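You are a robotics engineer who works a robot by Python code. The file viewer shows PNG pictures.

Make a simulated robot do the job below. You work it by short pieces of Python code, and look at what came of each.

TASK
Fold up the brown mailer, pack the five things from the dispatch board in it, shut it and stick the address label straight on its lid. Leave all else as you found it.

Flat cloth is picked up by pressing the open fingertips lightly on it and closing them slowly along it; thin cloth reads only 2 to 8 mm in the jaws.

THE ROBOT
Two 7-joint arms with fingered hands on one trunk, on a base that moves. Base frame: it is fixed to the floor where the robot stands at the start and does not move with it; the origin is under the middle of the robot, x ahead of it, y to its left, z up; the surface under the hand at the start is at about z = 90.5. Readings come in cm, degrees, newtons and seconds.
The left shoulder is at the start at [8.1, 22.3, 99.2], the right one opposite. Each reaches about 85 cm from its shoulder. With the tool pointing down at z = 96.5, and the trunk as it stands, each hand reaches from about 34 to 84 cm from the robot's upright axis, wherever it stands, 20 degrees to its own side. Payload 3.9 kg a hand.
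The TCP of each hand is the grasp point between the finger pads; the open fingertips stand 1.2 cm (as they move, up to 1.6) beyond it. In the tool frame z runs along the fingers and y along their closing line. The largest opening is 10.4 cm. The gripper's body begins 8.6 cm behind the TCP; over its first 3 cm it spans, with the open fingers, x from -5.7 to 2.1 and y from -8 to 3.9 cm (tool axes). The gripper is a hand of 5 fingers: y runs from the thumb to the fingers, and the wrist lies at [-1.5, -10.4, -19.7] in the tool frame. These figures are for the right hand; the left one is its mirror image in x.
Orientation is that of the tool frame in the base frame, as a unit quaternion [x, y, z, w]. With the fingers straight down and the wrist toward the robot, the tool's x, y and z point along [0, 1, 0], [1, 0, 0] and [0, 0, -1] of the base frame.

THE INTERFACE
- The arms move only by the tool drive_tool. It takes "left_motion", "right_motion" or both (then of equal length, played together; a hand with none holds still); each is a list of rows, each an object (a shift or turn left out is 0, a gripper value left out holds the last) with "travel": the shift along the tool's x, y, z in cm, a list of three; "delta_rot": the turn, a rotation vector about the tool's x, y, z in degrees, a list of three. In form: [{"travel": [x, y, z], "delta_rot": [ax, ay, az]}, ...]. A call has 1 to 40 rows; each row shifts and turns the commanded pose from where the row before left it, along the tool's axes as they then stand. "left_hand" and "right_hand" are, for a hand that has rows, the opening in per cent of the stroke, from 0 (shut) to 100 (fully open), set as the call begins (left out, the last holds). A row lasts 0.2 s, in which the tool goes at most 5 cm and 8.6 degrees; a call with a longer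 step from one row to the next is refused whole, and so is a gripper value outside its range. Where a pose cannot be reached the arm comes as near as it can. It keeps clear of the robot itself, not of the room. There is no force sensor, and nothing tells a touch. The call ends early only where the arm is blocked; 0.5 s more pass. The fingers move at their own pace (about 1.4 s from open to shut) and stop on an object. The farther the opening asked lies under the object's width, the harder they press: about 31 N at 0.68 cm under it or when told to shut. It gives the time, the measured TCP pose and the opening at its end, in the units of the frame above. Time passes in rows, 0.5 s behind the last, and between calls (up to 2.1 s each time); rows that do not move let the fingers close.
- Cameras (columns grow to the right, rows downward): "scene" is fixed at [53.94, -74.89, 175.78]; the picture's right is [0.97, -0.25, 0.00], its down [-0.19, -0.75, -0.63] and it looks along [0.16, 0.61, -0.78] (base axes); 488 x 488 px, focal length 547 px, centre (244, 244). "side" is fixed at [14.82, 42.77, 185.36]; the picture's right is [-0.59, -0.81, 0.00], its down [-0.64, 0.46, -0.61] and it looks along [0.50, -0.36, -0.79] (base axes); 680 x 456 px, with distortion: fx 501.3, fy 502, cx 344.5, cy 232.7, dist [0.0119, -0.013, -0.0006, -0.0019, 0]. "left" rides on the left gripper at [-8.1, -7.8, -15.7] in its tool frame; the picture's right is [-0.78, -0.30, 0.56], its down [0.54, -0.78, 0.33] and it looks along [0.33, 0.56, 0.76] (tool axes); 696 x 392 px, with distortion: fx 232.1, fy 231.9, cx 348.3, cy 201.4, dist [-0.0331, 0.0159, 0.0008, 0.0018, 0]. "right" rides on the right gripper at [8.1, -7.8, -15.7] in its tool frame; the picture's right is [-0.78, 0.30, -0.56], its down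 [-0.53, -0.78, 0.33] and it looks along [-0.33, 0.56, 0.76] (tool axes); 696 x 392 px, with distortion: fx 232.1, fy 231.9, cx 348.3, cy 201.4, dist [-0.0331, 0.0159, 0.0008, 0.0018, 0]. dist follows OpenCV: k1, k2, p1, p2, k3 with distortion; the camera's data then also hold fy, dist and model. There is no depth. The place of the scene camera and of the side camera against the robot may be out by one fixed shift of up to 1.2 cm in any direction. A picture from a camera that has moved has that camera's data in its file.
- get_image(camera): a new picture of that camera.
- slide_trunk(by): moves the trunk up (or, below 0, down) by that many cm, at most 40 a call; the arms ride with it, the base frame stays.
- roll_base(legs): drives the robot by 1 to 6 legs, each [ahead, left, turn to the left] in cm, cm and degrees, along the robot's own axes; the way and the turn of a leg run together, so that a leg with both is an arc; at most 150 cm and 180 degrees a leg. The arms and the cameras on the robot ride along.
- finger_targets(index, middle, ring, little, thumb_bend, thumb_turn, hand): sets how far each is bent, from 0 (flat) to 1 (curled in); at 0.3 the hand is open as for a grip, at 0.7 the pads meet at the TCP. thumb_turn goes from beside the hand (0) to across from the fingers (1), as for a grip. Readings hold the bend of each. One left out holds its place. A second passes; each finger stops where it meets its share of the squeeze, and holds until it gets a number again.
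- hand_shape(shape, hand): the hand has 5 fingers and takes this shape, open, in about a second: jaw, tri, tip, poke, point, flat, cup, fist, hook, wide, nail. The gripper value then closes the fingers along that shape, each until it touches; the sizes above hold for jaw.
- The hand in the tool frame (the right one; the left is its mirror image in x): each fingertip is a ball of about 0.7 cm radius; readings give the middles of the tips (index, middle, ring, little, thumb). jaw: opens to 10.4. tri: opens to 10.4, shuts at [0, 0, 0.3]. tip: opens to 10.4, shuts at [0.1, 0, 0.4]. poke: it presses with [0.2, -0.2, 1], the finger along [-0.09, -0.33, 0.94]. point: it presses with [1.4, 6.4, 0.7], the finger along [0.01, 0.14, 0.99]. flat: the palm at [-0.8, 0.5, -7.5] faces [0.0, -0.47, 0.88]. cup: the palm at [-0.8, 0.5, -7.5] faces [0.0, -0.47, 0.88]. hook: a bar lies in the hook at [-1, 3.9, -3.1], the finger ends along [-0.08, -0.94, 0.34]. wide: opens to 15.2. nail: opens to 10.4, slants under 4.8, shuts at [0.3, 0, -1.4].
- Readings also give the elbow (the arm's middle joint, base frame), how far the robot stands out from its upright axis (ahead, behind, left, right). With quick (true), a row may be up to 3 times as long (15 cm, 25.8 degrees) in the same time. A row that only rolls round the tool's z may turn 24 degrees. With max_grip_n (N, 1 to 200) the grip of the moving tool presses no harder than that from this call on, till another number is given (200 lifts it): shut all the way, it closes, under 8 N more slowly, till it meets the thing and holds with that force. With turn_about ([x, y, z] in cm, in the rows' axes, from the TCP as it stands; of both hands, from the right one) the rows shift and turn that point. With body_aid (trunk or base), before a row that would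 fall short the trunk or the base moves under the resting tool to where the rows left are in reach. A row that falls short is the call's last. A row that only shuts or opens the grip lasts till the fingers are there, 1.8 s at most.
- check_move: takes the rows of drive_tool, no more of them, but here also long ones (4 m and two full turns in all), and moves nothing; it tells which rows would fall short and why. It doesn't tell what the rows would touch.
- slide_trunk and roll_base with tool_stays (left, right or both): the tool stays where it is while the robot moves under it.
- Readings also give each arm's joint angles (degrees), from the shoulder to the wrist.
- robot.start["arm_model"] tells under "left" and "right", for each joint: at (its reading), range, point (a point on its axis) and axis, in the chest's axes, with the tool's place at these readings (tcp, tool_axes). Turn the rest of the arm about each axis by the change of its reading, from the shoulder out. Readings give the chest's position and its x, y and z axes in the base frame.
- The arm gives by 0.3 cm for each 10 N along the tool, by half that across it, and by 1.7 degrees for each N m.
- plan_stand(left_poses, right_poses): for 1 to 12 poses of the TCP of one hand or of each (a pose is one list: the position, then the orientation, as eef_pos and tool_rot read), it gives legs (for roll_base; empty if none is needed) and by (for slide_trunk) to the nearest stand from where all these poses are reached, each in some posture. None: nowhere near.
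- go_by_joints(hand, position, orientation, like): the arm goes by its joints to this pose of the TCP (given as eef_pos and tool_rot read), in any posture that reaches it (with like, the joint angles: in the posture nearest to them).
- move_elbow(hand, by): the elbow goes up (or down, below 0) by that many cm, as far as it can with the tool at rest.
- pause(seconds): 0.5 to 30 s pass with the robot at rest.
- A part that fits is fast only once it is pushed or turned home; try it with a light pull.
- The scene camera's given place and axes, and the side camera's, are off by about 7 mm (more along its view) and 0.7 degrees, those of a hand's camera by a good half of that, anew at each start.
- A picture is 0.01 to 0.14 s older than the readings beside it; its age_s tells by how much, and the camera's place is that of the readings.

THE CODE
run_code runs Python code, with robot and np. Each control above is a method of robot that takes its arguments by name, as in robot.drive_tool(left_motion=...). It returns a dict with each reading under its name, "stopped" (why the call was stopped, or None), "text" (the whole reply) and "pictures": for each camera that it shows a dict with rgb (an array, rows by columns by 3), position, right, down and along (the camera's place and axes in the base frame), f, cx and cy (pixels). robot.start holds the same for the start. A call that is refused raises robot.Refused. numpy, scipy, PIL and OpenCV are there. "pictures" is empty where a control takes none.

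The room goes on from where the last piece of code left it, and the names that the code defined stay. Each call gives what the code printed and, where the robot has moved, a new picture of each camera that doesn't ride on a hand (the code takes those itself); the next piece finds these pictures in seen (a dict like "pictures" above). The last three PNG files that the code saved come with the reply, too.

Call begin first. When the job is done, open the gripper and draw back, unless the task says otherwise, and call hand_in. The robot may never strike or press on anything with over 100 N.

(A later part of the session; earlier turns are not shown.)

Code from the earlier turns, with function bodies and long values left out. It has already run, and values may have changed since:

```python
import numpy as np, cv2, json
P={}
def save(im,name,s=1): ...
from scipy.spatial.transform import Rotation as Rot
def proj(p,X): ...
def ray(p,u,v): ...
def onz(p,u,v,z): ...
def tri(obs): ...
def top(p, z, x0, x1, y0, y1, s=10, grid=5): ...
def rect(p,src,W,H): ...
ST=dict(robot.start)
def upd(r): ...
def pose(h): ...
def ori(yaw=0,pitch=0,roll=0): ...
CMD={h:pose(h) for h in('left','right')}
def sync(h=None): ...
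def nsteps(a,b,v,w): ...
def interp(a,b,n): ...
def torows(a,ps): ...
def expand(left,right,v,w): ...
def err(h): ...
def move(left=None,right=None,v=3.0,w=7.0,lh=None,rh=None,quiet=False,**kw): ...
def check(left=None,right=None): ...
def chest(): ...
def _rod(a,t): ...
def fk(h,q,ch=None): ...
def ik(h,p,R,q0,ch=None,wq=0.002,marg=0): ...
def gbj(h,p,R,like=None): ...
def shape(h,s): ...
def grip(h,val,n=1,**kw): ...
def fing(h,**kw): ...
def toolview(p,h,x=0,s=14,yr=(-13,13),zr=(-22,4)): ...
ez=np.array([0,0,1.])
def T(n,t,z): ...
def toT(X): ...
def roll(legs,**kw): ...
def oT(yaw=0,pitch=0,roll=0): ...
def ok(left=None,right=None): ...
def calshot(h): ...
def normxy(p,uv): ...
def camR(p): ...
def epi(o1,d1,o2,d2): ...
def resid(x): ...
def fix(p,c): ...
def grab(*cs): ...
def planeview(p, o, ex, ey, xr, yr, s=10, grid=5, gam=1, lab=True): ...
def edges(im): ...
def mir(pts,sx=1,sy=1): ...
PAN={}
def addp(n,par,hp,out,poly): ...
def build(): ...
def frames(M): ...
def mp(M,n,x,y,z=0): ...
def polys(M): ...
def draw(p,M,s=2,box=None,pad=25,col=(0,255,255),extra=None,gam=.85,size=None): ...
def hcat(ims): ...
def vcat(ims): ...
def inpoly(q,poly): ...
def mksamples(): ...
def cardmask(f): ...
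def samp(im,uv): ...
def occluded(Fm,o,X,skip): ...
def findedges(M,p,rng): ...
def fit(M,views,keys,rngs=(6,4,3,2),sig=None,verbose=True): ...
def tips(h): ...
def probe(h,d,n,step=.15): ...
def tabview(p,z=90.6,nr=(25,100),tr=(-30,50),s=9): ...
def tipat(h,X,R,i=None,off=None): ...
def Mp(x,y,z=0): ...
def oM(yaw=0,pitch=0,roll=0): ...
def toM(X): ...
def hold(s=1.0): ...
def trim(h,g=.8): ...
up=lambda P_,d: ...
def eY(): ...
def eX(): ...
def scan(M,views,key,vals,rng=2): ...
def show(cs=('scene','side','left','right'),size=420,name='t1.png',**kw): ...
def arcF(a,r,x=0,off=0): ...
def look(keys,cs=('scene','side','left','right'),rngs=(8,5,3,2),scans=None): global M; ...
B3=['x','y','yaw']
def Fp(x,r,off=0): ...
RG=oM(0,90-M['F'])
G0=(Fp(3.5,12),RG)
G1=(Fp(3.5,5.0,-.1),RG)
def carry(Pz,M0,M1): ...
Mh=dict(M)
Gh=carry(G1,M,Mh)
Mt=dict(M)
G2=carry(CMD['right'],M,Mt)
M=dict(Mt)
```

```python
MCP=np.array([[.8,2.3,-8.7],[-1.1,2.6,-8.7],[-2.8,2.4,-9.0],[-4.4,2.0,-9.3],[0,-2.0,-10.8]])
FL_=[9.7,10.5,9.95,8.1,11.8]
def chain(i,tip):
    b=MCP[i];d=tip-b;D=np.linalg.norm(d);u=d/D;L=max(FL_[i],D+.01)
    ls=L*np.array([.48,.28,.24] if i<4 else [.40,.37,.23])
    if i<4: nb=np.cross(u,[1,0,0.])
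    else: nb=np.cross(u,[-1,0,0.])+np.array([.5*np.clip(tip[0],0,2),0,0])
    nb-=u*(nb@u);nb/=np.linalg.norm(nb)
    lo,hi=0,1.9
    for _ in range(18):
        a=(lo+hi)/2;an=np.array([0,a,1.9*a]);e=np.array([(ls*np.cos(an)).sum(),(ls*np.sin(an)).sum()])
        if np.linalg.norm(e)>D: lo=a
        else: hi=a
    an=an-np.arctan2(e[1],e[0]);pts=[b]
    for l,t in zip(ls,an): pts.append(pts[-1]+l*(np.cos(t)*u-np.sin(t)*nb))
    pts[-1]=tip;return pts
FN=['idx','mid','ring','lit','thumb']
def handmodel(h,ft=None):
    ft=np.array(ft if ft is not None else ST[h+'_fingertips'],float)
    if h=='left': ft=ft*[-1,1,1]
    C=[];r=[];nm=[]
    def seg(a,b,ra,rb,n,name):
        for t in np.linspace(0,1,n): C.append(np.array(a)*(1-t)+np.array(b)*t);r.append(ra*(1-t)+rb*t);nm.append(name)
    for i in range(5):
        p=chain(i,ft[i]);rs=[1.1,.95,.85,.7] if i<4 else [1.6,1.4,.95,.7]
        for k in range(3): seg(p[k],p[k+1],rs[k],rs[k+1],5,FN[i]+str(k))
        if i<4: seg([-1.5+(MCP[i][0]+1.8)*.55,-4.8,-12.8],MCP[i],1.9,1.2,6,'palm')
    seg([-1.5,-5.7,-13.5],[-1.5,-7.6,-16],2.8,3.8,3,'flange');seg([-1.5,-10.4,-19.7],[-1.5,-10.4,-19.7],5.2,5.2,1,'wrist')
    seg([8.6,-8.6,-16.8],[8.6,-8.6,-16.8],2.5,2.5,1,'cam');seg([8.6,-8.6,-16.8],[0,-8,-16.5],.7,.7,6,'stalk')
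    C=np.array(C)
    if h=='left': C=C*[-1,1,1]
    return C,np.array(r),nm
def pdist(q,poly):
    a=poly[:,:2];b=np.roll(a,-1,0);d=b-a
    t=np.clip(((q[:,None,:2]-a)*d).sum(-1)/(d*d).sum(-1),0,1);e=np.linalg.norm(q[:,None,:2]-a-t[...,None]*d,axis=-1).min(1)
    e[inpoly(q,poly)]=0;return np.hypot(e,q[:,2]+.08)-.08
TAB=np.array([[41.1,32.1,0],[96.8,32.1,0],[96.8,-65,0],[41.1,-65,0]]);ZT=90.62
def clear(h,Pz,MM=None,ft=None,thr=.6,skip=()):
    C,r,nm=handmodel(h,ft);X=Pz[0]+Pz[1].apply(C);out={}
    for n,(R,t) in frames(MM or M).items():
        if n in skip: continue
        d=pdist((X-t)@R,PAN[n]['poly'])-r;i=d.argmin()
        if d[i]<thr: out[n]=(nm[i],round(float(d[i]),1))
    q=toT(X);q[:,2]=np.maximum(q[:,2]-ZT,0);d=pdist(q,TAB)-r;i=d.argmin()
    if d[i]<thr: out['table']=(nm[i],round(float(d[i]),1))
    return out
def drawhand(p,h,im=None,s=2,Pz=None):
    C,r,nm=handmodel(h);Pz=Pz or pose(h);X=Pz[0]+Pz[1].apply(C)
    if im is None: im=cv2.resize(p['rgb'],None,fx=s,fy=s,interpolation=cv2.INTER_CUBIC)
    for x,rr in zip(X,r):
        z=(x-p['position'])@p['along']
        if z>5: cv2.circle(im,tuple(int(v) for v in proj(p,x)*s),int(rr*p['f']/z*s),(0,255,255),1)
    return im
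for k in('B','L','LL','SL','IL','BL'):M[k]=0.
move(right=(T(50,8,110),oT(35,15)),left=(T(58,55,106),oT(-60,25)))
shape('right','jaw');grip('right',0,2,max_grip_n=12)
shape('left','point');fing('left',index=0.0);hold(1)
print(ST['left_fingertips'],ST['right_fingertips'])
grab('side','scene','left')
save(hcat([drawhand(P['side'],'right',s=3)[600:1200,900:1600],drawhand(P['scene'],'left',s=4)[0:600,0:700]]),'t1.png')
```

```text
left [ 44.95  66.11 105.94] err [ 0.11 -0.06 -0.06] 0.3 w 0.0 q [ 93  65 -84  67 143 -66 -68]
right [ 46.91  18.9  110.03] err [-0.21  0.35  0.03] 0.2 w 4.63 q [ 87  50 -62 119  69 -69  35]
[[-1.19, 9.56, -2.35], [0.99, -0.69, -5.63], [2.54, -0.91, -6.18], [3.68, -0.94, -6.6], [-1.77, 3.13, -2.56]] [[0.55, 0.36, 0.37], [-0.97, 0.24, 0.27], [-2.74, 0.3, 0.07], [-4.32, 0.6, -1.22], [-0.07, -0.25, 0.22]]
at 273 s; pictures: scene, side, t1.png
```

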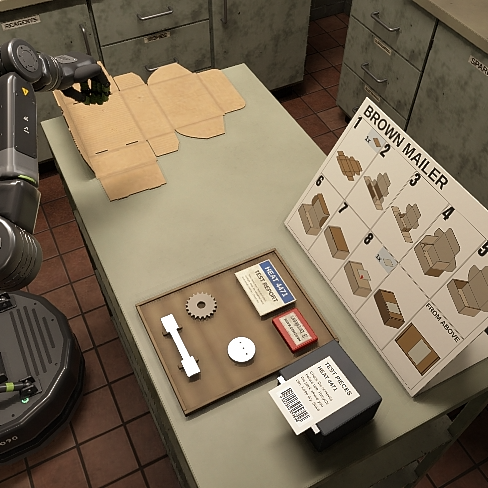

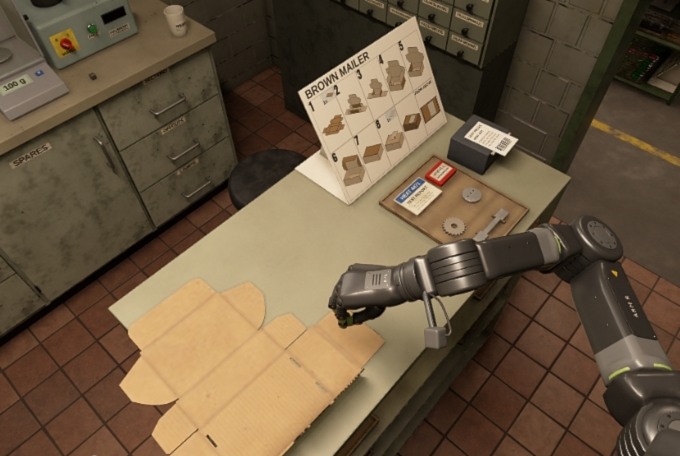

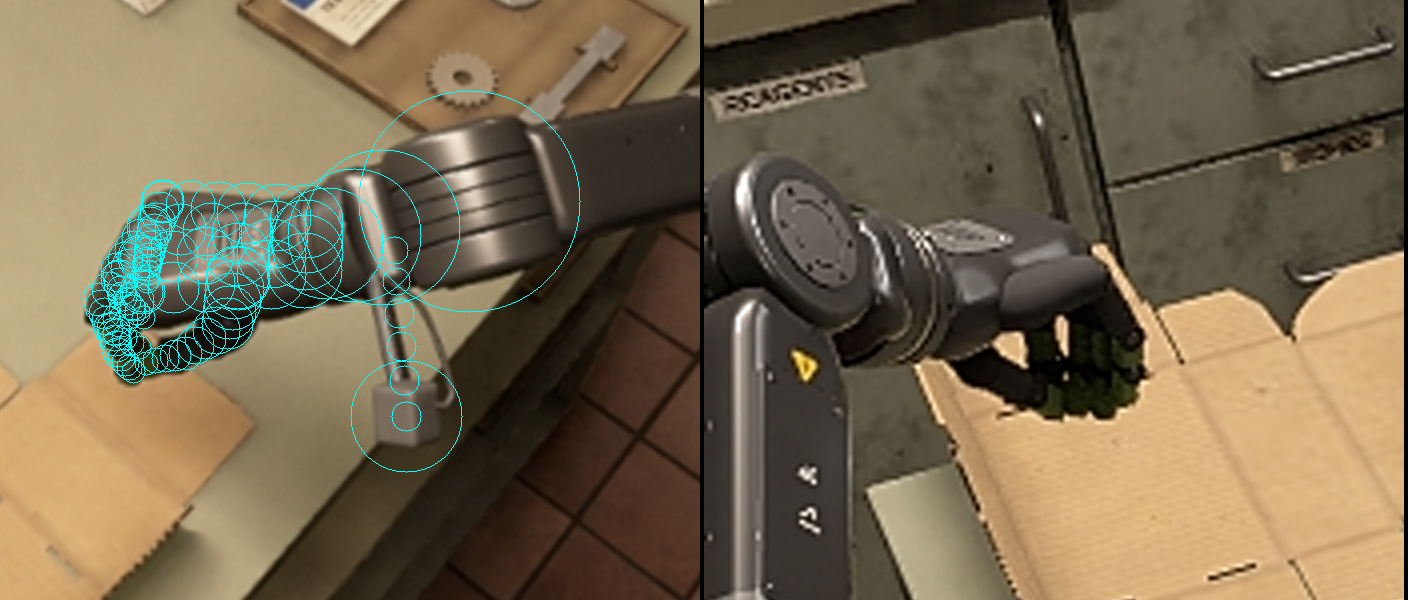

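```python
def rotX(a): return Rot.from_rotvec(eX()*np.radians(a))
def rotY(a): return Rot.from_rotvec(eY()*np.radians(a))
def arcB(a,r,x,off):
    a=np.radians(a); return Mp(x,6.9+r*np.cos(a)+off*np.sin(a),r*np.sin(a)-off*np.cos(a))
def Bpose(a,x=-9.0,r=6.5,off=.95):
    ro=np.interp(a,[0,40,110],[0,15,45]);pi=np.interp(a,[0,50,110],[45,44,30]);yw=np.interp(a,[0,60,110],[-88,-88,-92])
    return tipat('left',arcB(a,r,x,off),rotX(ro)*oM(yw,pi),0)
RH=oM(35,15);H1=tipat('right',Mp(0,-1,.7),RH,[0,1,2])
q=ST['left_joint angles']
for a in(0,20,40,60,80,95,110):
    Pz=Bpose(a);MM=dict(M,B=a);q,e=ik('left',*Pz,q)
    print(a,np.round(q),round(e,2),np.round(toT(fk('left',q)[2][3])),clear('left',Pz,MM,thr=1),'| R',clear('right',H1,MM,thr=1,skip=('base',)))
Bs=[(Bpose(0)[0]-eX()*12+ez*6,Bpose(0)[1]),(Bpose(0)[0]-eX()*12-ez*2.5,Bpose(0)[1]),up(Bpose(0),-2.5)]
print([clear('left',b,thr=1.5) for b in Bs])
print(ok(left=Bs+[Bpose(a) for a in(0,20,40,60,80,95,110)],right=[up(H1,10),H1]))
```

```text
0 [  69.   18.  -71.    7.  153.  -87. -114.] 9.49 [ 34.  50. 104.] {'B': ('idx2', -0.1), 'L': ('idx2', 0.3), 'BL': ('idx0', -0.3), 'LL': ('idx2', 0.4), 'table': ('idx2', 0.3)} | R {'table': ('thumb2', 0.1)}
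20 [  71.   18.  -70.    7.  152.  -87. -119.] 8.81 [ 34.  50. 105.] {'B': ('idx2', -0.1), 'L': ('idx2', 0.3), 'BL': ('idx0', -0.3), 'LL': ('idx2', 0.4)} | R {'table': ('thumb2', 0.1)}
40 [  73.   18.  -69.    7.  152.  -88. -125.] 7.62 [ 34.  50. 106.] {'B': ('idx2', -0.1), 'L': ('idx2', 0.3), 'BL': ('idx0', -0.3), 'LL': ('idx2', 0.4)} | R {'table': ('thumb2', 0.1)}
60 [  75.   18.  -68.    7.  150.  -89. -131.] 5.53 [ 35.  50. 107.] {'B': ('idx2', -0.2), 'L': ('idx2', 0.3), 'BL': ('idx0', -0.5), 'LL': ('idx2', 0.3)} | R {'table': ('thumb2', 0.1)}
80 [  77.   19.  -61.    7.  140.  -89. -137.] 2.84 [ 35.  50. 108.] {'B': ('idx2', -0.2), 'L': ('idx2', 0.2), 'BL': ('idx1', -0.4), 'LL': ('idx1', 0.2)} | R {'table': ('thumb2', 0.1)}
95 [  78.   19.  -55.    7.  133.  -90. -142.] 0.49 [ 35.  51. 109.] {'B': ('idx2', -0.2), 'L': ('idx2', 0.1), 'BL': ('idx1', -0.3), 'LL': ('idx1', 0.1)} | R {'table': ('thumb2', 0.1)}
110 [  67.   32.  -48.   40.  128.  -77. -134.] 0.0 [ 31.  58. 105.] {'B': ('idx2', -0.1), 'L': ('idx2', 0.1), 'BL': ('idx1', -0.2), 'LL': ('idx1', -0.0)} | R {'table': ('thumb2', 0.1)}
[{}, {}, {'table': ('idx2', 0.3)}]
left hand would fall short: row 1, 2, 3, 4, 5, 6, 7, 8, 9 (row 1: the arm is stretched; short by 13.1 cm and 20.0 degrees; another posture of the arm reaches the last pose; with body_aid the robot looks for a place from which the rows are in reach)
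False
at 273 s; pictures: scene, side
```

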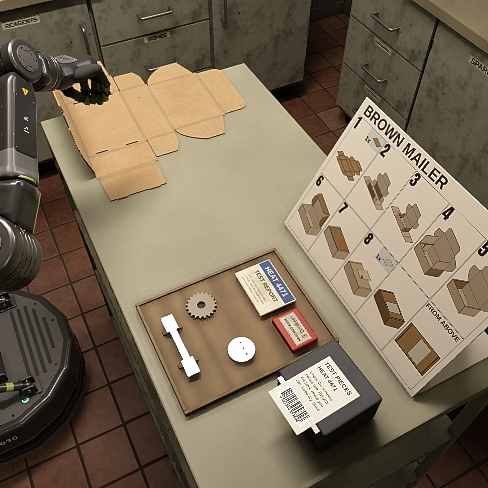

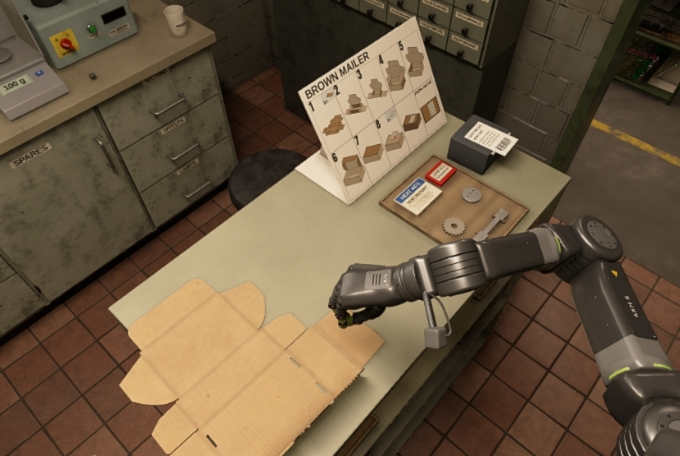

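```python
def trunk(by,**kw):
    r=upd(robot.slide_trunk(by=by,**kw)); sync(); print(r['stopped'],ST['chest position'],ST['trunk travel left (down, up)']); return r
move(right=(T(48,5,122),oT(35,15)),left=(T(52,57,118),oT(-50,25)),quiet=True)
trunk(-11)
roll([[5.5,2,0]])
q=ST['left_joint angles']
for Pz in Bs+[Bpose(a) for a in(0,40,80,110)]:
    q,e=ik('left',*Pz,q);print(np.round(q),round(e,2),np.round(toT(fk('left',q)[2][3])))
print(ok(left=Bs+[Bpose(a) for a in(0,20,40,60,80,95,110)],right=[up(H1,10),H1]))
```

```text
None [-0.03, 19.47, 105.24] [-17.1, 22.1]
None [2.89, 21.99, 12.9]
[  87.   28.  -48.    7.  131. -109. -101.] 2.37 [42. 58. 99.]
[  80.   28.  -47.    7.  131. -106. -109.] 3.89 [41. 57. 95.]
[  79.   17.  -45.    8.  128.  -99. -107.] 0.26 [43. 52. 95.]
[ 77.  21. -41.  20. 127. -97. -99.] 0.0 [42. 54. 94.]
[  74.   26.  -36.   37.  125.  -91. -102.] 0.0 [41. 57. 93.]
[  68.   35.  -31.   63.  120.  -82. -102.] 0.0 [37. 61. 92.]
[  62.   43.  -27.   82.  115.  -74. -103.] 0.0 [34. 65. 91.]
left hand would fall short: row 1, 2, 3 (row 1: the arm is stretched; short by 3.0 cm and 5.0 degrees; another posture of the arm reaches the last pose; with body_aid the robot looks for a place from which the rows are in reach)
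False
at 278 s; pictures: scene, side
```

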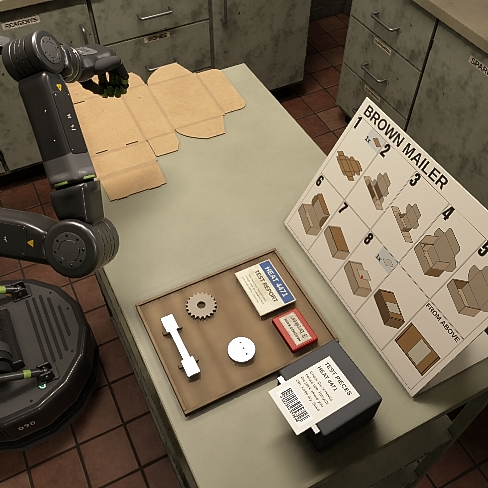

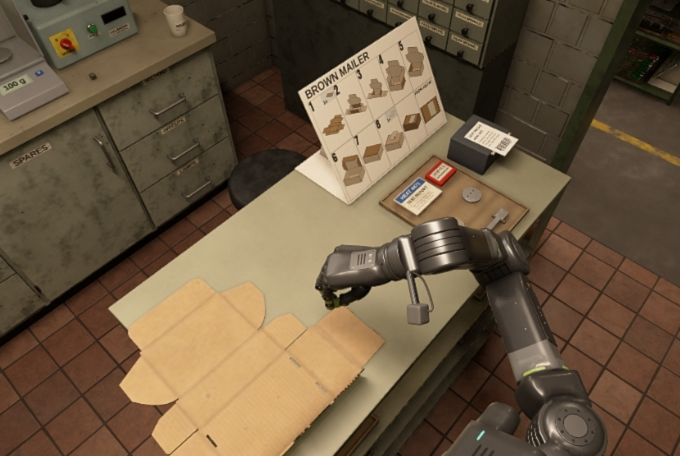

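```python
def Bpose(a,x=-9.0,r=6.5,off=1.0):
    ro=np.interp(a,[0,40,110],[0,15,45]);pi=np.interp(a,[0,50,110],[45,43,30]);yw=np.interp(a,[0,20,60,110],[-82,-86,-88,-92])
    return tipat('left',arcB(a,r,x,off),rotX(ro)*oM(yw,pi),0)
Bs=[tipat('left',Mp(-19,14,8),oM(-70,40),0),tipat('left',Mp(-19,14.5,-3),oM(-72,44),0),tipat('left',Mp(-10,13.5,-3),oM(-80,45),0)]
q=ST['left_joint angles']
for Pz,a in zip(Bs+[Bpose(a) for a in(0,10,20,40,80,110)],[0,0,0,0,10,20,40,80,110]):
    q,e=ik('left',*Pz,q);print(np.round(q),round(e,2),clear('left',Pz,dict(M,B=a),thr=1.5))
print([clear('left',b,thr=1.5) for b in interp(Bs[0],Bs[1],6)])
print(ok(left=Bs+[Bpose(a) for a in(0,20,40,60,80,95,110)],right=[up(H1,10),H1]))
```

```text
[ 66.  42. -25.  57. 120. -82. -72.] 0.0 {}
[ 63.  33. -24.  36. 119. -88. -92.] 0.0 {}
[ 62.  26. -26.  41. 118. -86. -90.] 0.0 {'table': ('idx2', 1.3)}
[ 64.  26. -26.  42. 117. -88. -88.] 0.0 {'B': ('idx2', -0.1), 'L': ('idx2', 0.4), 'BL': ('idx0', -0.2), 'LL': ('idx2', 0.5), 'table': ('idx2', 0.3)}
[ 68.  24. -26.  38. 117. -90. -92.] 0.0 {'B': ('idx2', -0.1), 'L': ('idx2', 0.4), 'BL': ('idx0', -0.3), 'LL': ('idx2', 0.5), 'table': ('idx2', 0.4)}
[ 71.  23. -27.  34. 116. -93. -96.] 0.0 {'B': ('idx2', -0.1), 'L': ('idx2', 0.4), 'BL': ('idx0', -0.3), 'LL': ('idx2', 0.5), 'table': ('idx2', 1.1)}
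[ 71.  25. -26.  40. 116. -92. -99.] 0.0 {'B': ('idx2', -0.1), 'L': ('idx2', 0.3), 'BL': ('idx0', -0.4), 'LL': ('idx2', 0.4)}
[  66.   32.  -24.   63.  113.  -85. -100.] 0.0 {'B': ('idx2', -0.2), 'L': ('idx2', 0.2), 'BL': ('idx1', -0.4), 'LL': ('idx1', 0.2)}
[  60.   39.  -20.   82.  110.  -79. -101.] 0.0 {'B': ('idx2', -0.1), 'L': ('idx2', 0.2), 'BL': ('idx1', -0.1), 'LL': ('idx1', 0.0)}
[{}, {}, {}, {}, {}, {}]
True
at 278 s; pictures: scene, side
```

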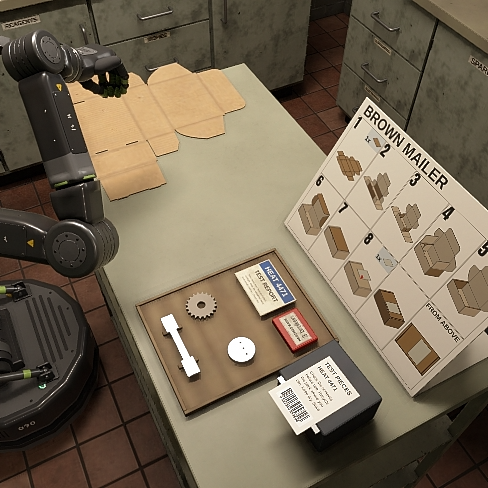

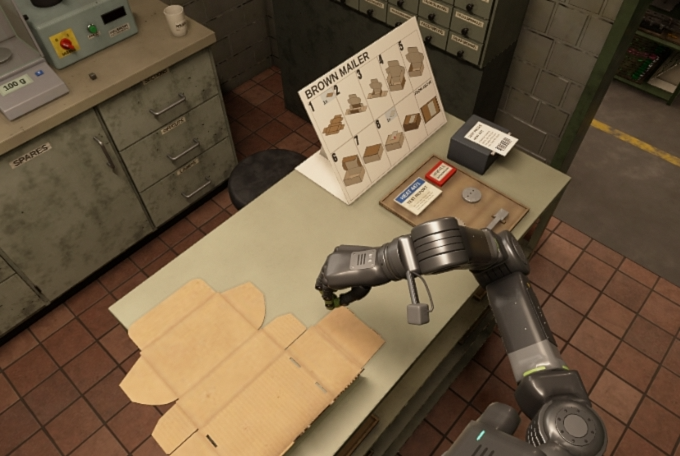

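```python
move(right=up(H1,13),left=Bs[0],quiet=True);trim('right');trim('left')
move(right=up(H1,1.5),v=2);trim('right',.5)
move(right=up(H1,-.45),v=.6);print(np.round(toM(tips('right'))[:,2],2))
move(left=Bs[1:],v=2)
print(np.round(toM(tips('left')[0]),2))
move(left=[Bpose(a,x) for a,x in((0,-9.5),(10,-9.4),(20,-8.8),(30,-8.3),(40,-8))],v=.5)
M['B']=40;look(B3+['B','L','BL'],rngs=(10,6,3,2))
show()
```

```text
right [46.79 36.22 92.92] err [ 0.32  0.02 -0.23] 0.3 w 0.01 q [ 85  22 -65 124  43 -87  57]
right [46.42 35.99 91.9 ] err [-0.05 -0.21  0.7 ] 0.6 w 0.01 q [ 83  23 -66 125  41 -86  58]
[0.81 0.69 1.1  2.42 1.05]
left [59.45 53.28 79.33] err [ 0.22 -0.11 -0.05] 0.4 w 5.12 q [ 62  28 -29  43 121 -84 -90]
[-9.81 13.68 -3.08]
left [61.49 51.74 86.37] err [ 0.2  -0.16 -0.08] 0.3 w 4.96 q [ 70  26 -30  44 120 -88 -98]
fit 973 0.5 {'x': 48.73, 'y': 35.91, 'yaw': 10.6, 'B': 43.0, 'L': -3.3, 'BL': 6.8}
at 290 s; pictures: scene, side, t1.png
```

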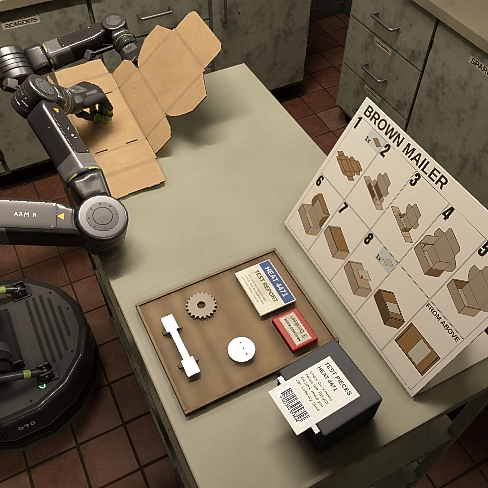

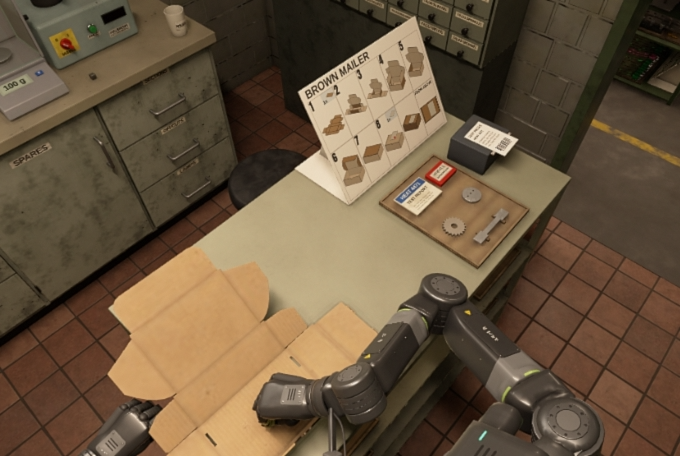

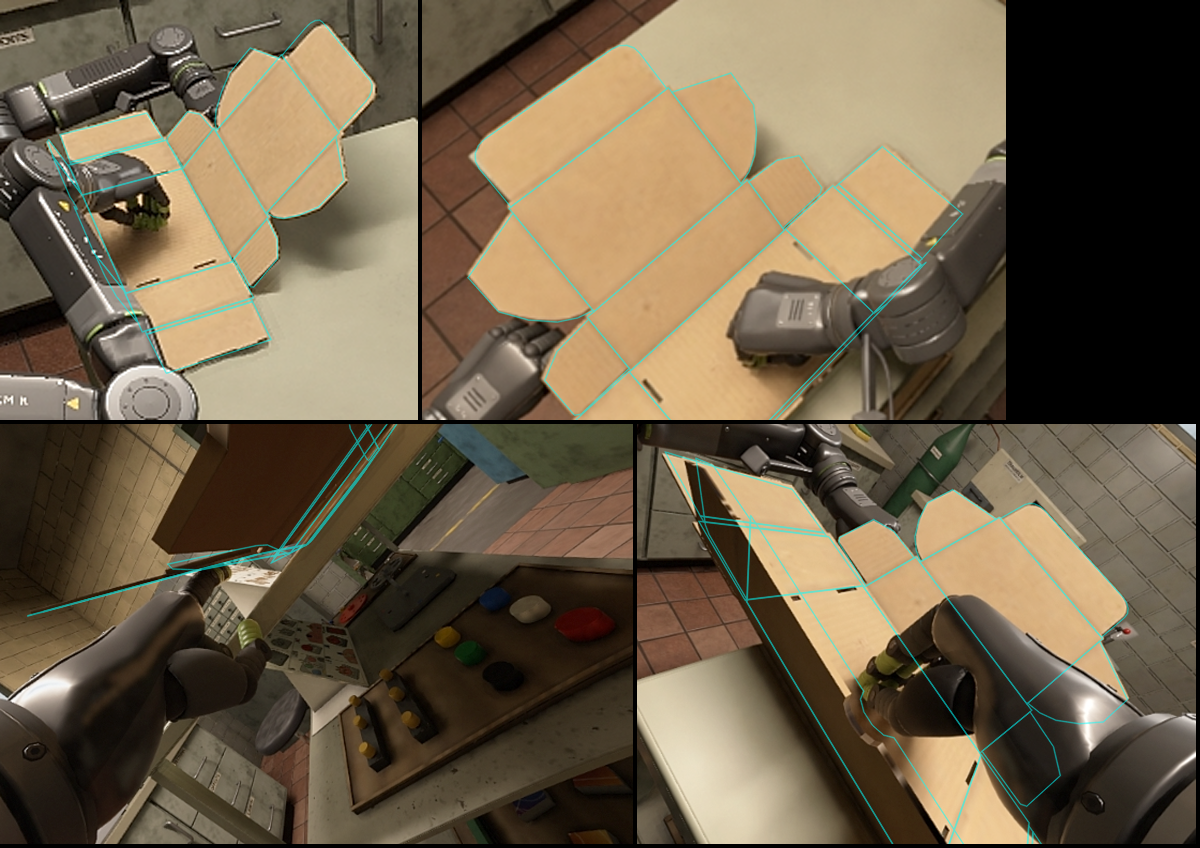

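```python
print(np.round(toM(P['left']['position']),1))
MM=fit(M,[P[c] for c in('scene','side','right')],B3+['z','rx','ry','F','SL','IL','SR','IR'],rngs=(6,4,3,2))
save(hcat([draw(P['left'],MM,1.3,box=(0,0,696,392),gam=.6),draw(P['scene'],MM,4,box=(20,20,150,150))]),'t1.png')
```

```text
[-28.5   5.1  -0.9]
fit 799 0.45 {'x': 48.71, 'y': 35.83, 'yaw': 10.6, 'z': 91.15, 'rx': -0.7, 'ry': -0.1, 'F': 69.2, 'SL': 1.8, 'IL': -2.7, 'SR': -4.7, 'IR': 9.5}
at 290 s; pictures: t1.png
```

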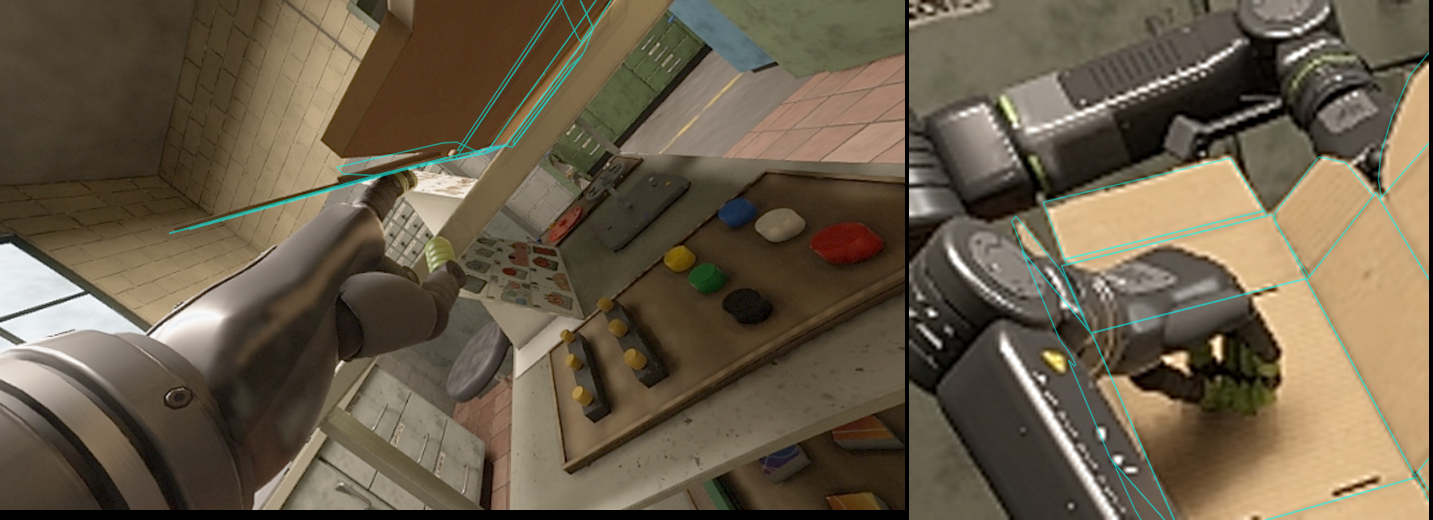

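```python
M['BL']=0
path=[Bpose(a,-8.6) for a in(50,60,70,80,90,100,108)]
print([clear('left',b,dict(M,B=a),thr=.8,skip=('B','L','BL','LL')) for b,a in zip(path,(50,60,70,80,90,100,108))])
move(left=path,v=.6)
M['B']=110;M['L']=0;look(B3+['B','L','BL'],cs=('scene','side','right'),rngs=(10,6,3,2))
show(('scene','side'),name='t2.png')
move(left=[Bpose(a,-8.6) for a in(95,80,65,50,42)],v=.5)
look(B3+['B','L','BL','F'],cs=('scene','side','right'),scans={'B':np.arange(44,100,3)})
show(('scene','side'))
```

```text
[{}, {}, {}, {}, {}, {}, {}]
left [57.73 53.22 93.47] err [-0.   -0.15 -0.13] 0.7 w 5.28 q [  63   40  -26   81  113  -75 -101]
fit 536 0.48 {'x': 48.37, 'y': 36.01, 'yaw': 12.4, 'B': 103.3, 'L': 7.6, 'BL': 4.0}
left [60.91 52.82 86.11] err [ 0.08 -0.21 -0.21] 0.3 w 5.13 q [ 68  28 -28  48 120 -86 -97]
fit 833 0.11 {'x': 48.4, 'y': 36.09, 'yaw': 12.3, 'B': 62.2, 'L': -1.5, 'BL': 1.6, 'F': 72.4}
at 299 s; pictures: scene, side, t2.png, t1.png
```

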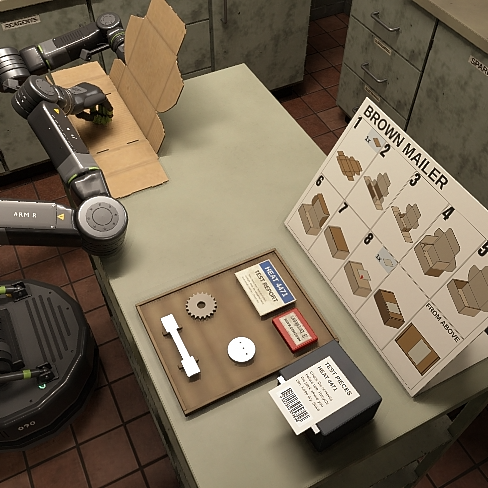

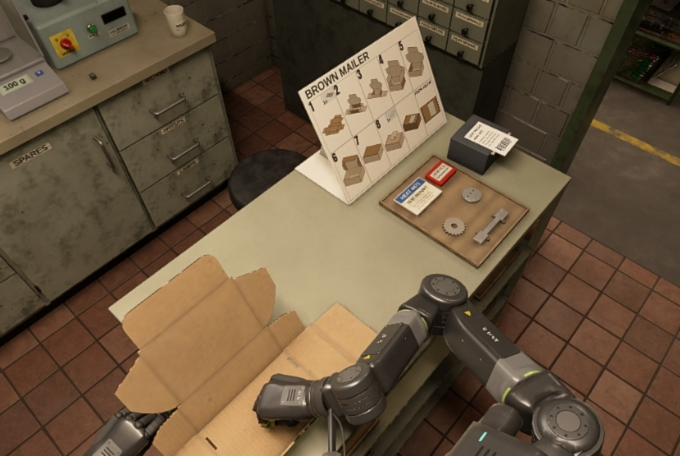

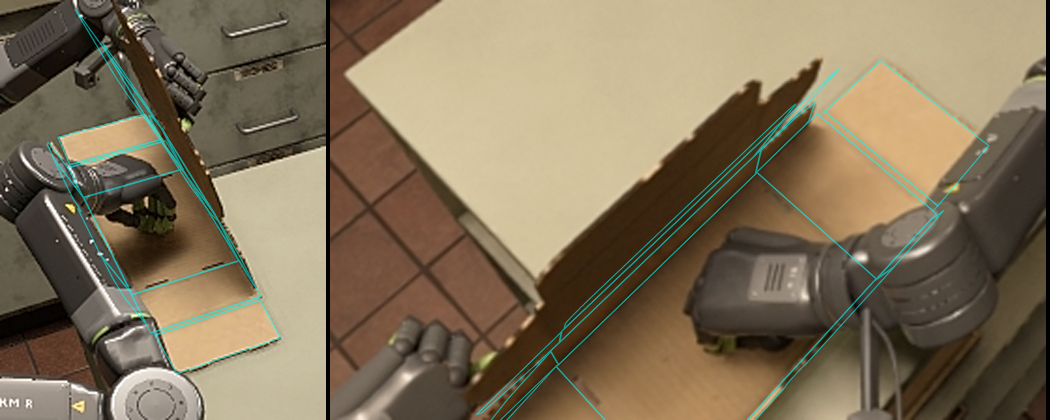

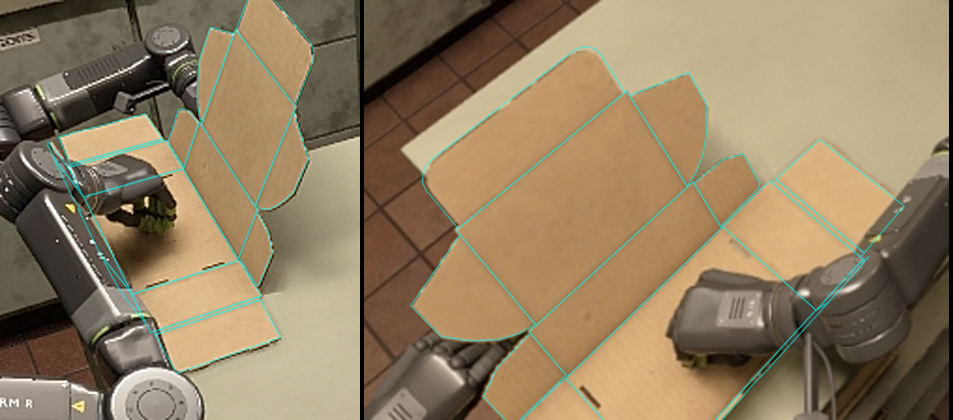

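```python
M['BL']=0
def ppt(n,a,x,y,off=-.9,**kw): return mp(dict(M,**{n:a},**kw),n,x,y,off)
def report(h,path,Ms,skip=(),thr=.6,doik=True):
    q=ST[h+'_joint angles']
    for Pz,MM in zip(path,Ms):
        if doik: q,e=ik(h,*Pz,q)
        print(np.round(q).astype(int),round(e,1) if doik else '',clear(h,Pz,MM,thr=thr,skip=skip))
angs=[-15,0,20,40,60,80,100,115]
pBL=[tipat('left',ppt('BL',a,-15.2,11.0),oM(np.interp(a,[0,60,115],[-88,-80,-68]),12),0) for a in angs]
pre=[tipat('left',Mp(-17,14,3.5),oM(-86,35),0),tipat('left',Mp(-16,13,3.0),oM(-88,15),0)]
report('left',pre+pBL,[M,M]+[dict(M,BL=max(a,0)) for a in angs])
print(ok(left=pre+pBL))
```

```text
[  82   30  -36   23  115 -102  -92] 0.0 {}
[  87   35  -47   39  108 -100  -81] 0.0 {}
[ 84  41 -50  54 111 -95 -73] 0.0 {'BL': ('idx1', 0.4)}
[ 84  44 -52  58 113 -94 -72] 0.0 {'BL': ('idx1', -0.6)}
[ 83  49 -52  67 116 -90 -67] 0.0 {'BL': ('idx2', -0.0)}
[ 81  53 -52  75 117 -86 -61] 0.0 {'BL': ('idx2', 0.0)}
[ 80  56 -52  83 117 -82 -55] 0.0 {'BL': ('idx2', 0.0)}
[ 79  60 -52  91 116 -77 -48] 0.0 {'BL': ('idx2', 0.0)}
[ 78  61 -52  98 113 -71 -40] 0.0 {'BL': ('idx2', 0.0)}
[ 78  62 -52 102 109 -68 -33] 0.0 {'BL': ('idx2', 0.0)}
True
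at 299 s; pictures: scene, side
```

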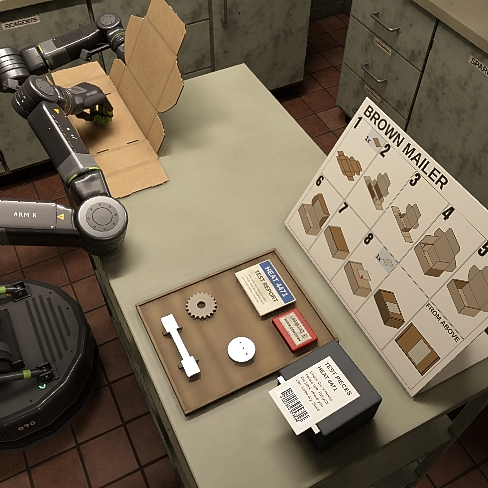

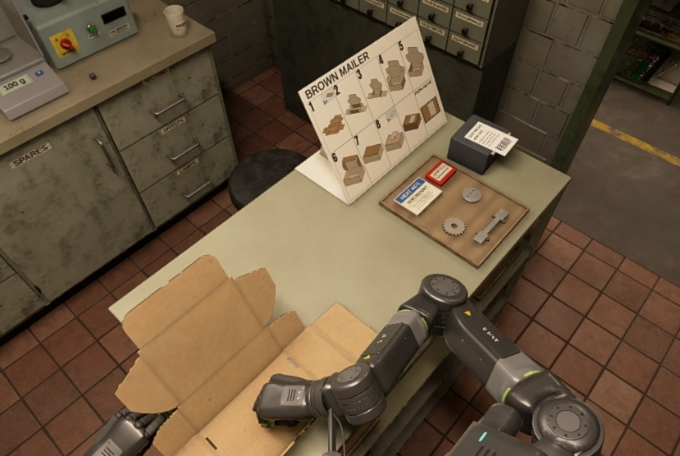

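```python
move(left=pre,v=1.5,quiet=True);trim('left',.5)
move(left=pBL,v=.8,w=4)
M['BL']=115;look(B3+['B','BL'],cs=('scene','side','left','right'),rngs=(10,6,3,2))
a=draw(P['left'],M,size=400)
move(left=[pBL[-2],pBL[-3],(pBL[-3][0]-eX()*7,pBL[-3][1])],v=1)
look(B3+['B','BL'],scans={'BL':np.arange(40,110,4)})
save(hcat([a,draw(P['left'],M,size=400)]),'t1.png')
```

```text
left [46.99 54.14 92.18] err [ 0.05 -0.12 -0.12] 0.1 w 4.72 q [ 69  58 -40 103 104 -74 -31]
fit 1114 0.45 {'x': 48.44, 'y': 36.11, 'yaw': 12.1, 'B': 58.1, 'BL': 113.5}
left [46.03 64.45 92.23] err [-0.08  0.03  0.01] 0.2 w 5.09 q [ 70  60 -35  83 113 -89 -54]
fit 1148 0.48 {'x': 48.45, 'y': 36.05, 'yaw': 12.2, 'B': 55.6, 'BL': 71.3}
at 310 s; pictures: scene, side, t1.png
```

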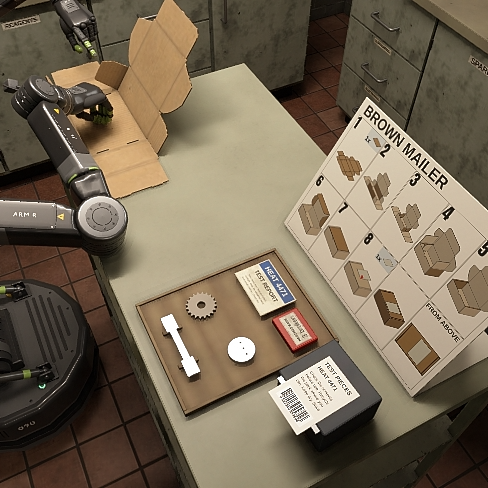

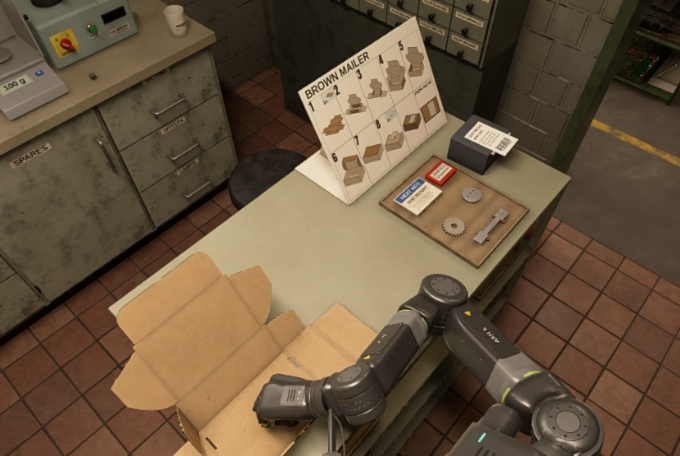

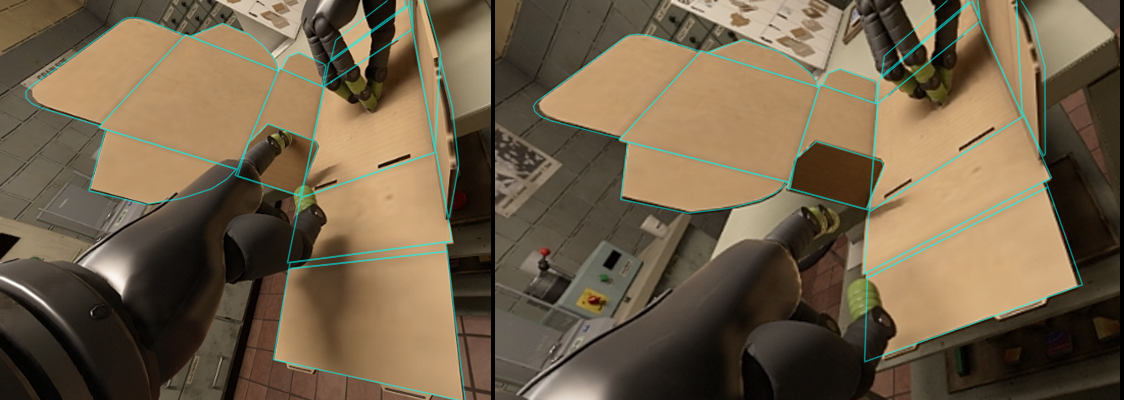

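```python
look(['F','FL','L'],rngs=(6,3,2))
pFL=[tipat('left',ppt('FL',a,-15.2,-11.0),oM(np.interp(a,[0,60,115],[-35,-55,-70]),10),0) for a in angs]
pre=[tipat('left',Mp(-22,0,14),oM(-70,12),0),tipat('left',Mp(-20,-13,12),oM(-45,10),0),tipat('left',Mp(-16,-12,4),oM(-35,10),0)]
report('left',pre+pFL,[M,M,M]+[dict(M,FL=max(a,0)) for a in angs])
assert ok(left=pre+pFL)
move(left=pre,v=2.5,quiet=True);trim('left',.5)
move(left=pFL,v=.8,w=4)
M['FL']=115;look(B3+['F','FL'],cs=('scene','side','left','right'),rngs=(10,6,3,2))
a=draw(P['left'],M,size=400)
move(left=[pFL[-2],pFL[-3],(pFL[-3][0]-eX()*7+ez*3,pFL[-3][1])],v=1)
look(B3+['F','FL','B','BL'],scans={'FL':np.arange(40,110,4)})
save(hcat([a,draw(P['left'],M,size=400)]),'t1.png')
```

```text
fit 1146 0.49 {'F': 72.1, 'FL': 0.2, 'L': -1.5}
[ 76  70 -33  91 119 -91 -43] 0.0 {}
[ 89 115 -53 136 129 -61 -22] 0.0 {}
[100 109 -78 144 105 -52  -2] 3.8 {}
[112 103 -90 144  96 -53   6] 3.4 {}
[120 102 -97 144  94 -55   8] 2.5 {'FL': ('idx2', 0.0)}
[117 100 -95 142  97 -53   1] 0.0 {'FL': ('idx2', 0.0)}
[115  95 -94 135 104 -52 -10] 0.0 {'FL': ('idx2', 0.0)}
[113  89 -93 128 111 -53 -19] 0.0 {'FL': ('idx2', 0.0)}
[111  84 -91 124 115 -54 -26] 0.0 {'FL': ('idx2', 0.0)}
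[108  79 -89 120 118 -55 -31] 0.0 {'FL': ('idx2', 0.0)}
[106  76 -87 118 120 -57 -35] 0.0 {'FL': ('idx2', 0.0)}
left hand would fall short: row 3, 4, 5 (row 3: joint 4 at its end (1 is at the shoulder); short by 5.8 cm and 6.0 degrees; another posture of the arm reaches the last pose; with body_aid the robot looks for a place from which the rows are in reach)
Traceback (most recent call last):
  File "code46", line 6, in <module>
    assert ok(left=pre+pFL)
           ~~^^^^^^^^^^^^^^
AssertionError
at 310 s; pictures: scene, side
```

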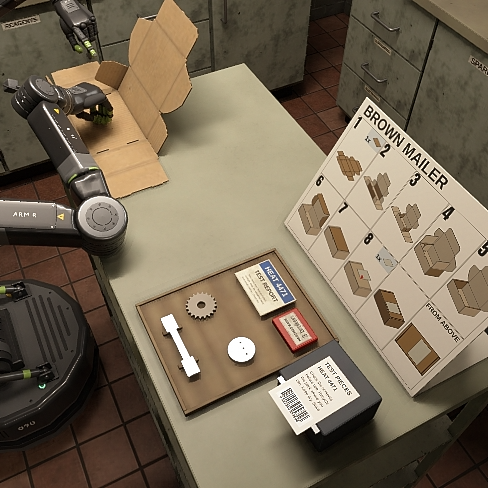

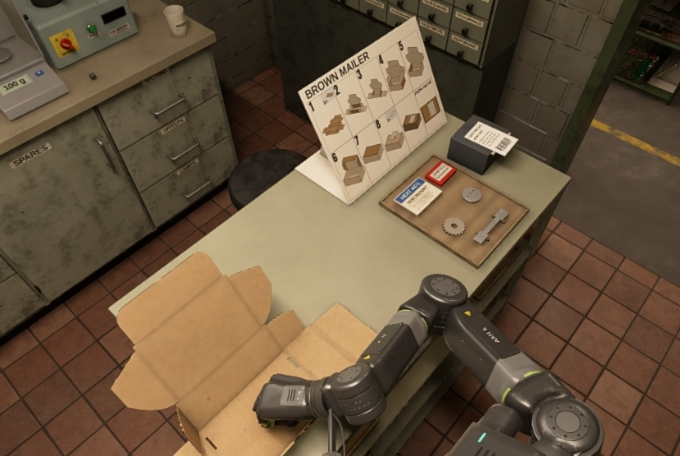

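```python
pFL=[tipat('left',ppt('FL',a,-15.2,-11.0),oM(np.interp(a,[0,60,115],[-68,-72,-78]),10),0) for a in angs]
pre=[tipat('left',Mp(-22,0,14),oM(-75,12),0),tipat('left',Mp(-21,-12,12),oM(-70,10),0),tipat('left',Mp(-16,-11.5,4),oM(-68,10),0)]
report('left',pre+pFL,[M,M,M]+[dict(M,FL=max(a,0)) for a in angs])
assert ok(left=pre+pFL)
move(left=pre,v=2.5,quiet=True);trim('left',.5)
move(left=pFL,v=.8,w=4)
M['FL']=115;look(B3+['F','FL'],cs=('scene','side','left','right'),rngs=(10,6,3,2))
a=draw(P['left'],M,size=400)
move(left=[pFL[-2],pFL[-3],(pFL[-3][0]-eX()*7+ez*3,pFL[-3][1])],v=1)
look(B3+['F','FL','B','BL'],scans={'FL':np.arange(40,110,4)})
save(hcat([a,draw(P['left'],M,size=400)]),'t1.png')
```

```text
[ 79  66 -35  86 120 -95 -48] 0.0 {}
[ 79  98 -48 115 137 -76 -49] 0.0 {}
[ 74  99 -58 127 129 -57 -48] 0.0 {}
[ 73  95 -58 127 126 -56 -45] 0.0 {}
[ 74  93 -58 124 125 -58 -44] 0.0 {'FL': ('idx1', -0.0)}
[ 75  88 -57 120 124 -61 -44] 0.0 {'FL': ('idx2', 0.0)}
[ 76  84 -56 117 123 -64 -43] 0.0 {'FL': ('idx2', 0.0)}
[ 77  79 -55 114 121 -66 -42] 0.0 {'FL': ('idx2', 0.0)}
[ 78  75 -55 112 120 -68 -41] 0.0 {'FL': ('idx2', 0.0)}
[ 79  71 -55 111 119 -70 -41] 0.0 {'FL': ('idx2', 0.0)}
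[ 79  69 -55 111 118 -70 -40] 0.0 {'FL': ('idx2', 0.0)}
left [40.15 53.31 91.76] err [-0.08  0.2  -0.25] 0.6 w 5.63 q [ 67  66 -39 112 114 -75 -38]
fit 1100 0.49 {'x': 48.46, 'y': 36.0, 'yaw': 12.2, 'F': 70.3, 'FL': 115.3}
left [37.59 62.63 95.13] err [0.18 0.09 0.17] 0.1 w 5.09 q [ 64  76 -33 103 123 -82 -48]
fit 1175 0.44 {'x': 48.43, 'y': 36.01, 'yaw': 12.1, 'F': 70.8, 'FL': 83.5, 'B': 55.5, 'BL': 71.3}
at 324 s; pictures: scene, side, t1.png
```

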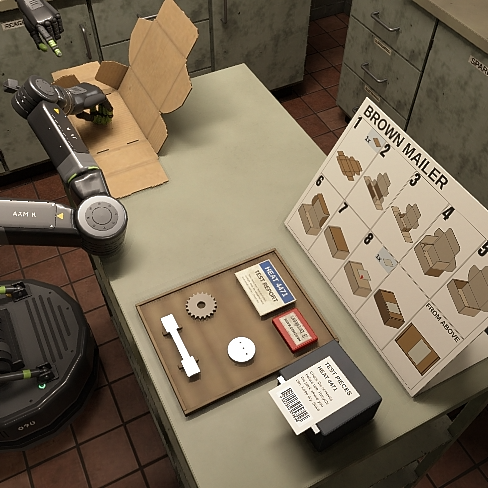

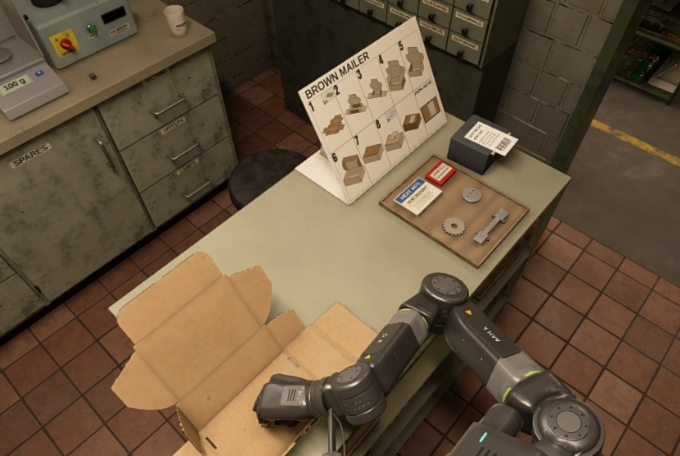

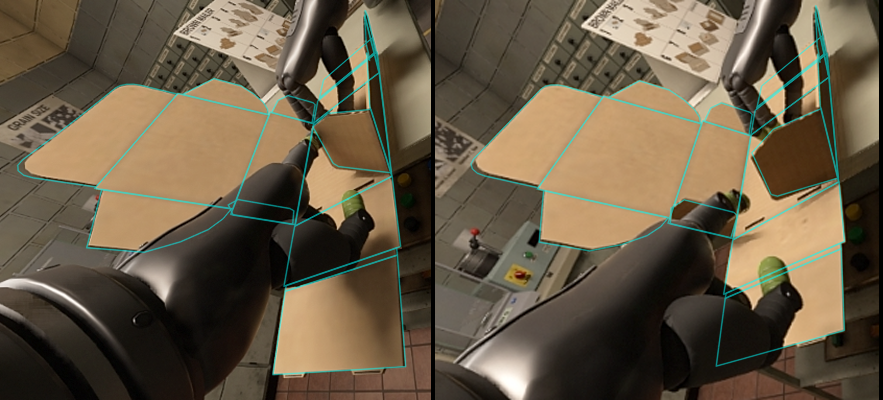

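```python
move(right=up(CMD['right'],13),left=up(CMD['left'],9),v=2,quiet=True)
move(right=(Mp(22,-6,18),oM(65,10)),quiet=True)
shape('left','jaw');grip('left',0,2,max_grip_n=12)
shape('right','point');fing('right',index=0.0);hold(1)
look(B3+['F','FL','B','BL','L'],rngs=(6,3,2))
HL=tipat('left',Mp(-1,-1.5,.7),oM(-55,5),[0,1,2])
report('left',[up(HL,14),HL],[M,M],skip=('base',),thr=1.5)
pBR=[tipat('right',ppt('BR',a,15.2,11.0),oM(np.interp(a,[0,60,115],[92,82,70]),np.interp(a,[0,60],[20,12])),0) for a in angs]
preB=[tipat('right',Mp(22,4,12),oM(80,15),0),tipat('right',Mp(21,13,9),oM(90,18),0),tipat('right',Mp(19,13.3,3.0),oM(92,20),0)]
report('right',preB+pBR,[M]*3+[dict(M,BR=max(a,0)) for a in angs],thr=1)
print(ok(left=[up(HL,14),HL],right=preB+pBR))
```

```text
fit 1262 0.45 {'x': 48.39, 'y': 36.0, 'yaw': 12.1, 'F': 72.0, 'FL': 79.9, 'B': 55.6, 'BL': 71.3, 'L': -1.6}
[102  33 -52 109  89 -87  21] 0.0 {}
[ 85  40 -61 121  75 -74  21] 0.0 {'table': ('idx2', 0.1)}
[ 75  52 -29  85 111 -95 -45] 0.0 {}
[  91   33  -42   41  107 -103  -74] 0.0 {}
[ 86  31 -45  39 110 -99 -81] 0.0 {'table': ('mid1', 0.7)}
[ 80  34 -46  57 113 -91 -72] 0.0 {'BR': ('idx1', 0.4), 'table': ('mid1', -0.1)}
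[ 79  37 -46  60 115 -90 -70] 0.0 {'BR': ('idx1', -0.6), 'table': ('mid1', 0.6)}
[ 79  42 -47  71 114 -86 -62] 0.0 {'BR': ('idx2', -0.1)}
[ 79  46 -48  80 113 -83 -54] 0.0 {'BR': ('idx2', 0.0)}
[ 80  48 -50  87 111 -80 -46] 0.0 {'BR': ('idx2', 0.0)}
[ 80  50 -50  94 108 -75 -37] 0.0 {'BR': ('idx2', 0.0)}
[ 80  51 -51 100 104 -71 -29] 0.0 {'BR': ('idx2', 0.0)}
[ 80  51 -52 103 101 -69 -22] 0.0 {'BR': ('idx2', 0.0)}
True
at 339 s; pictures: scene, side
```

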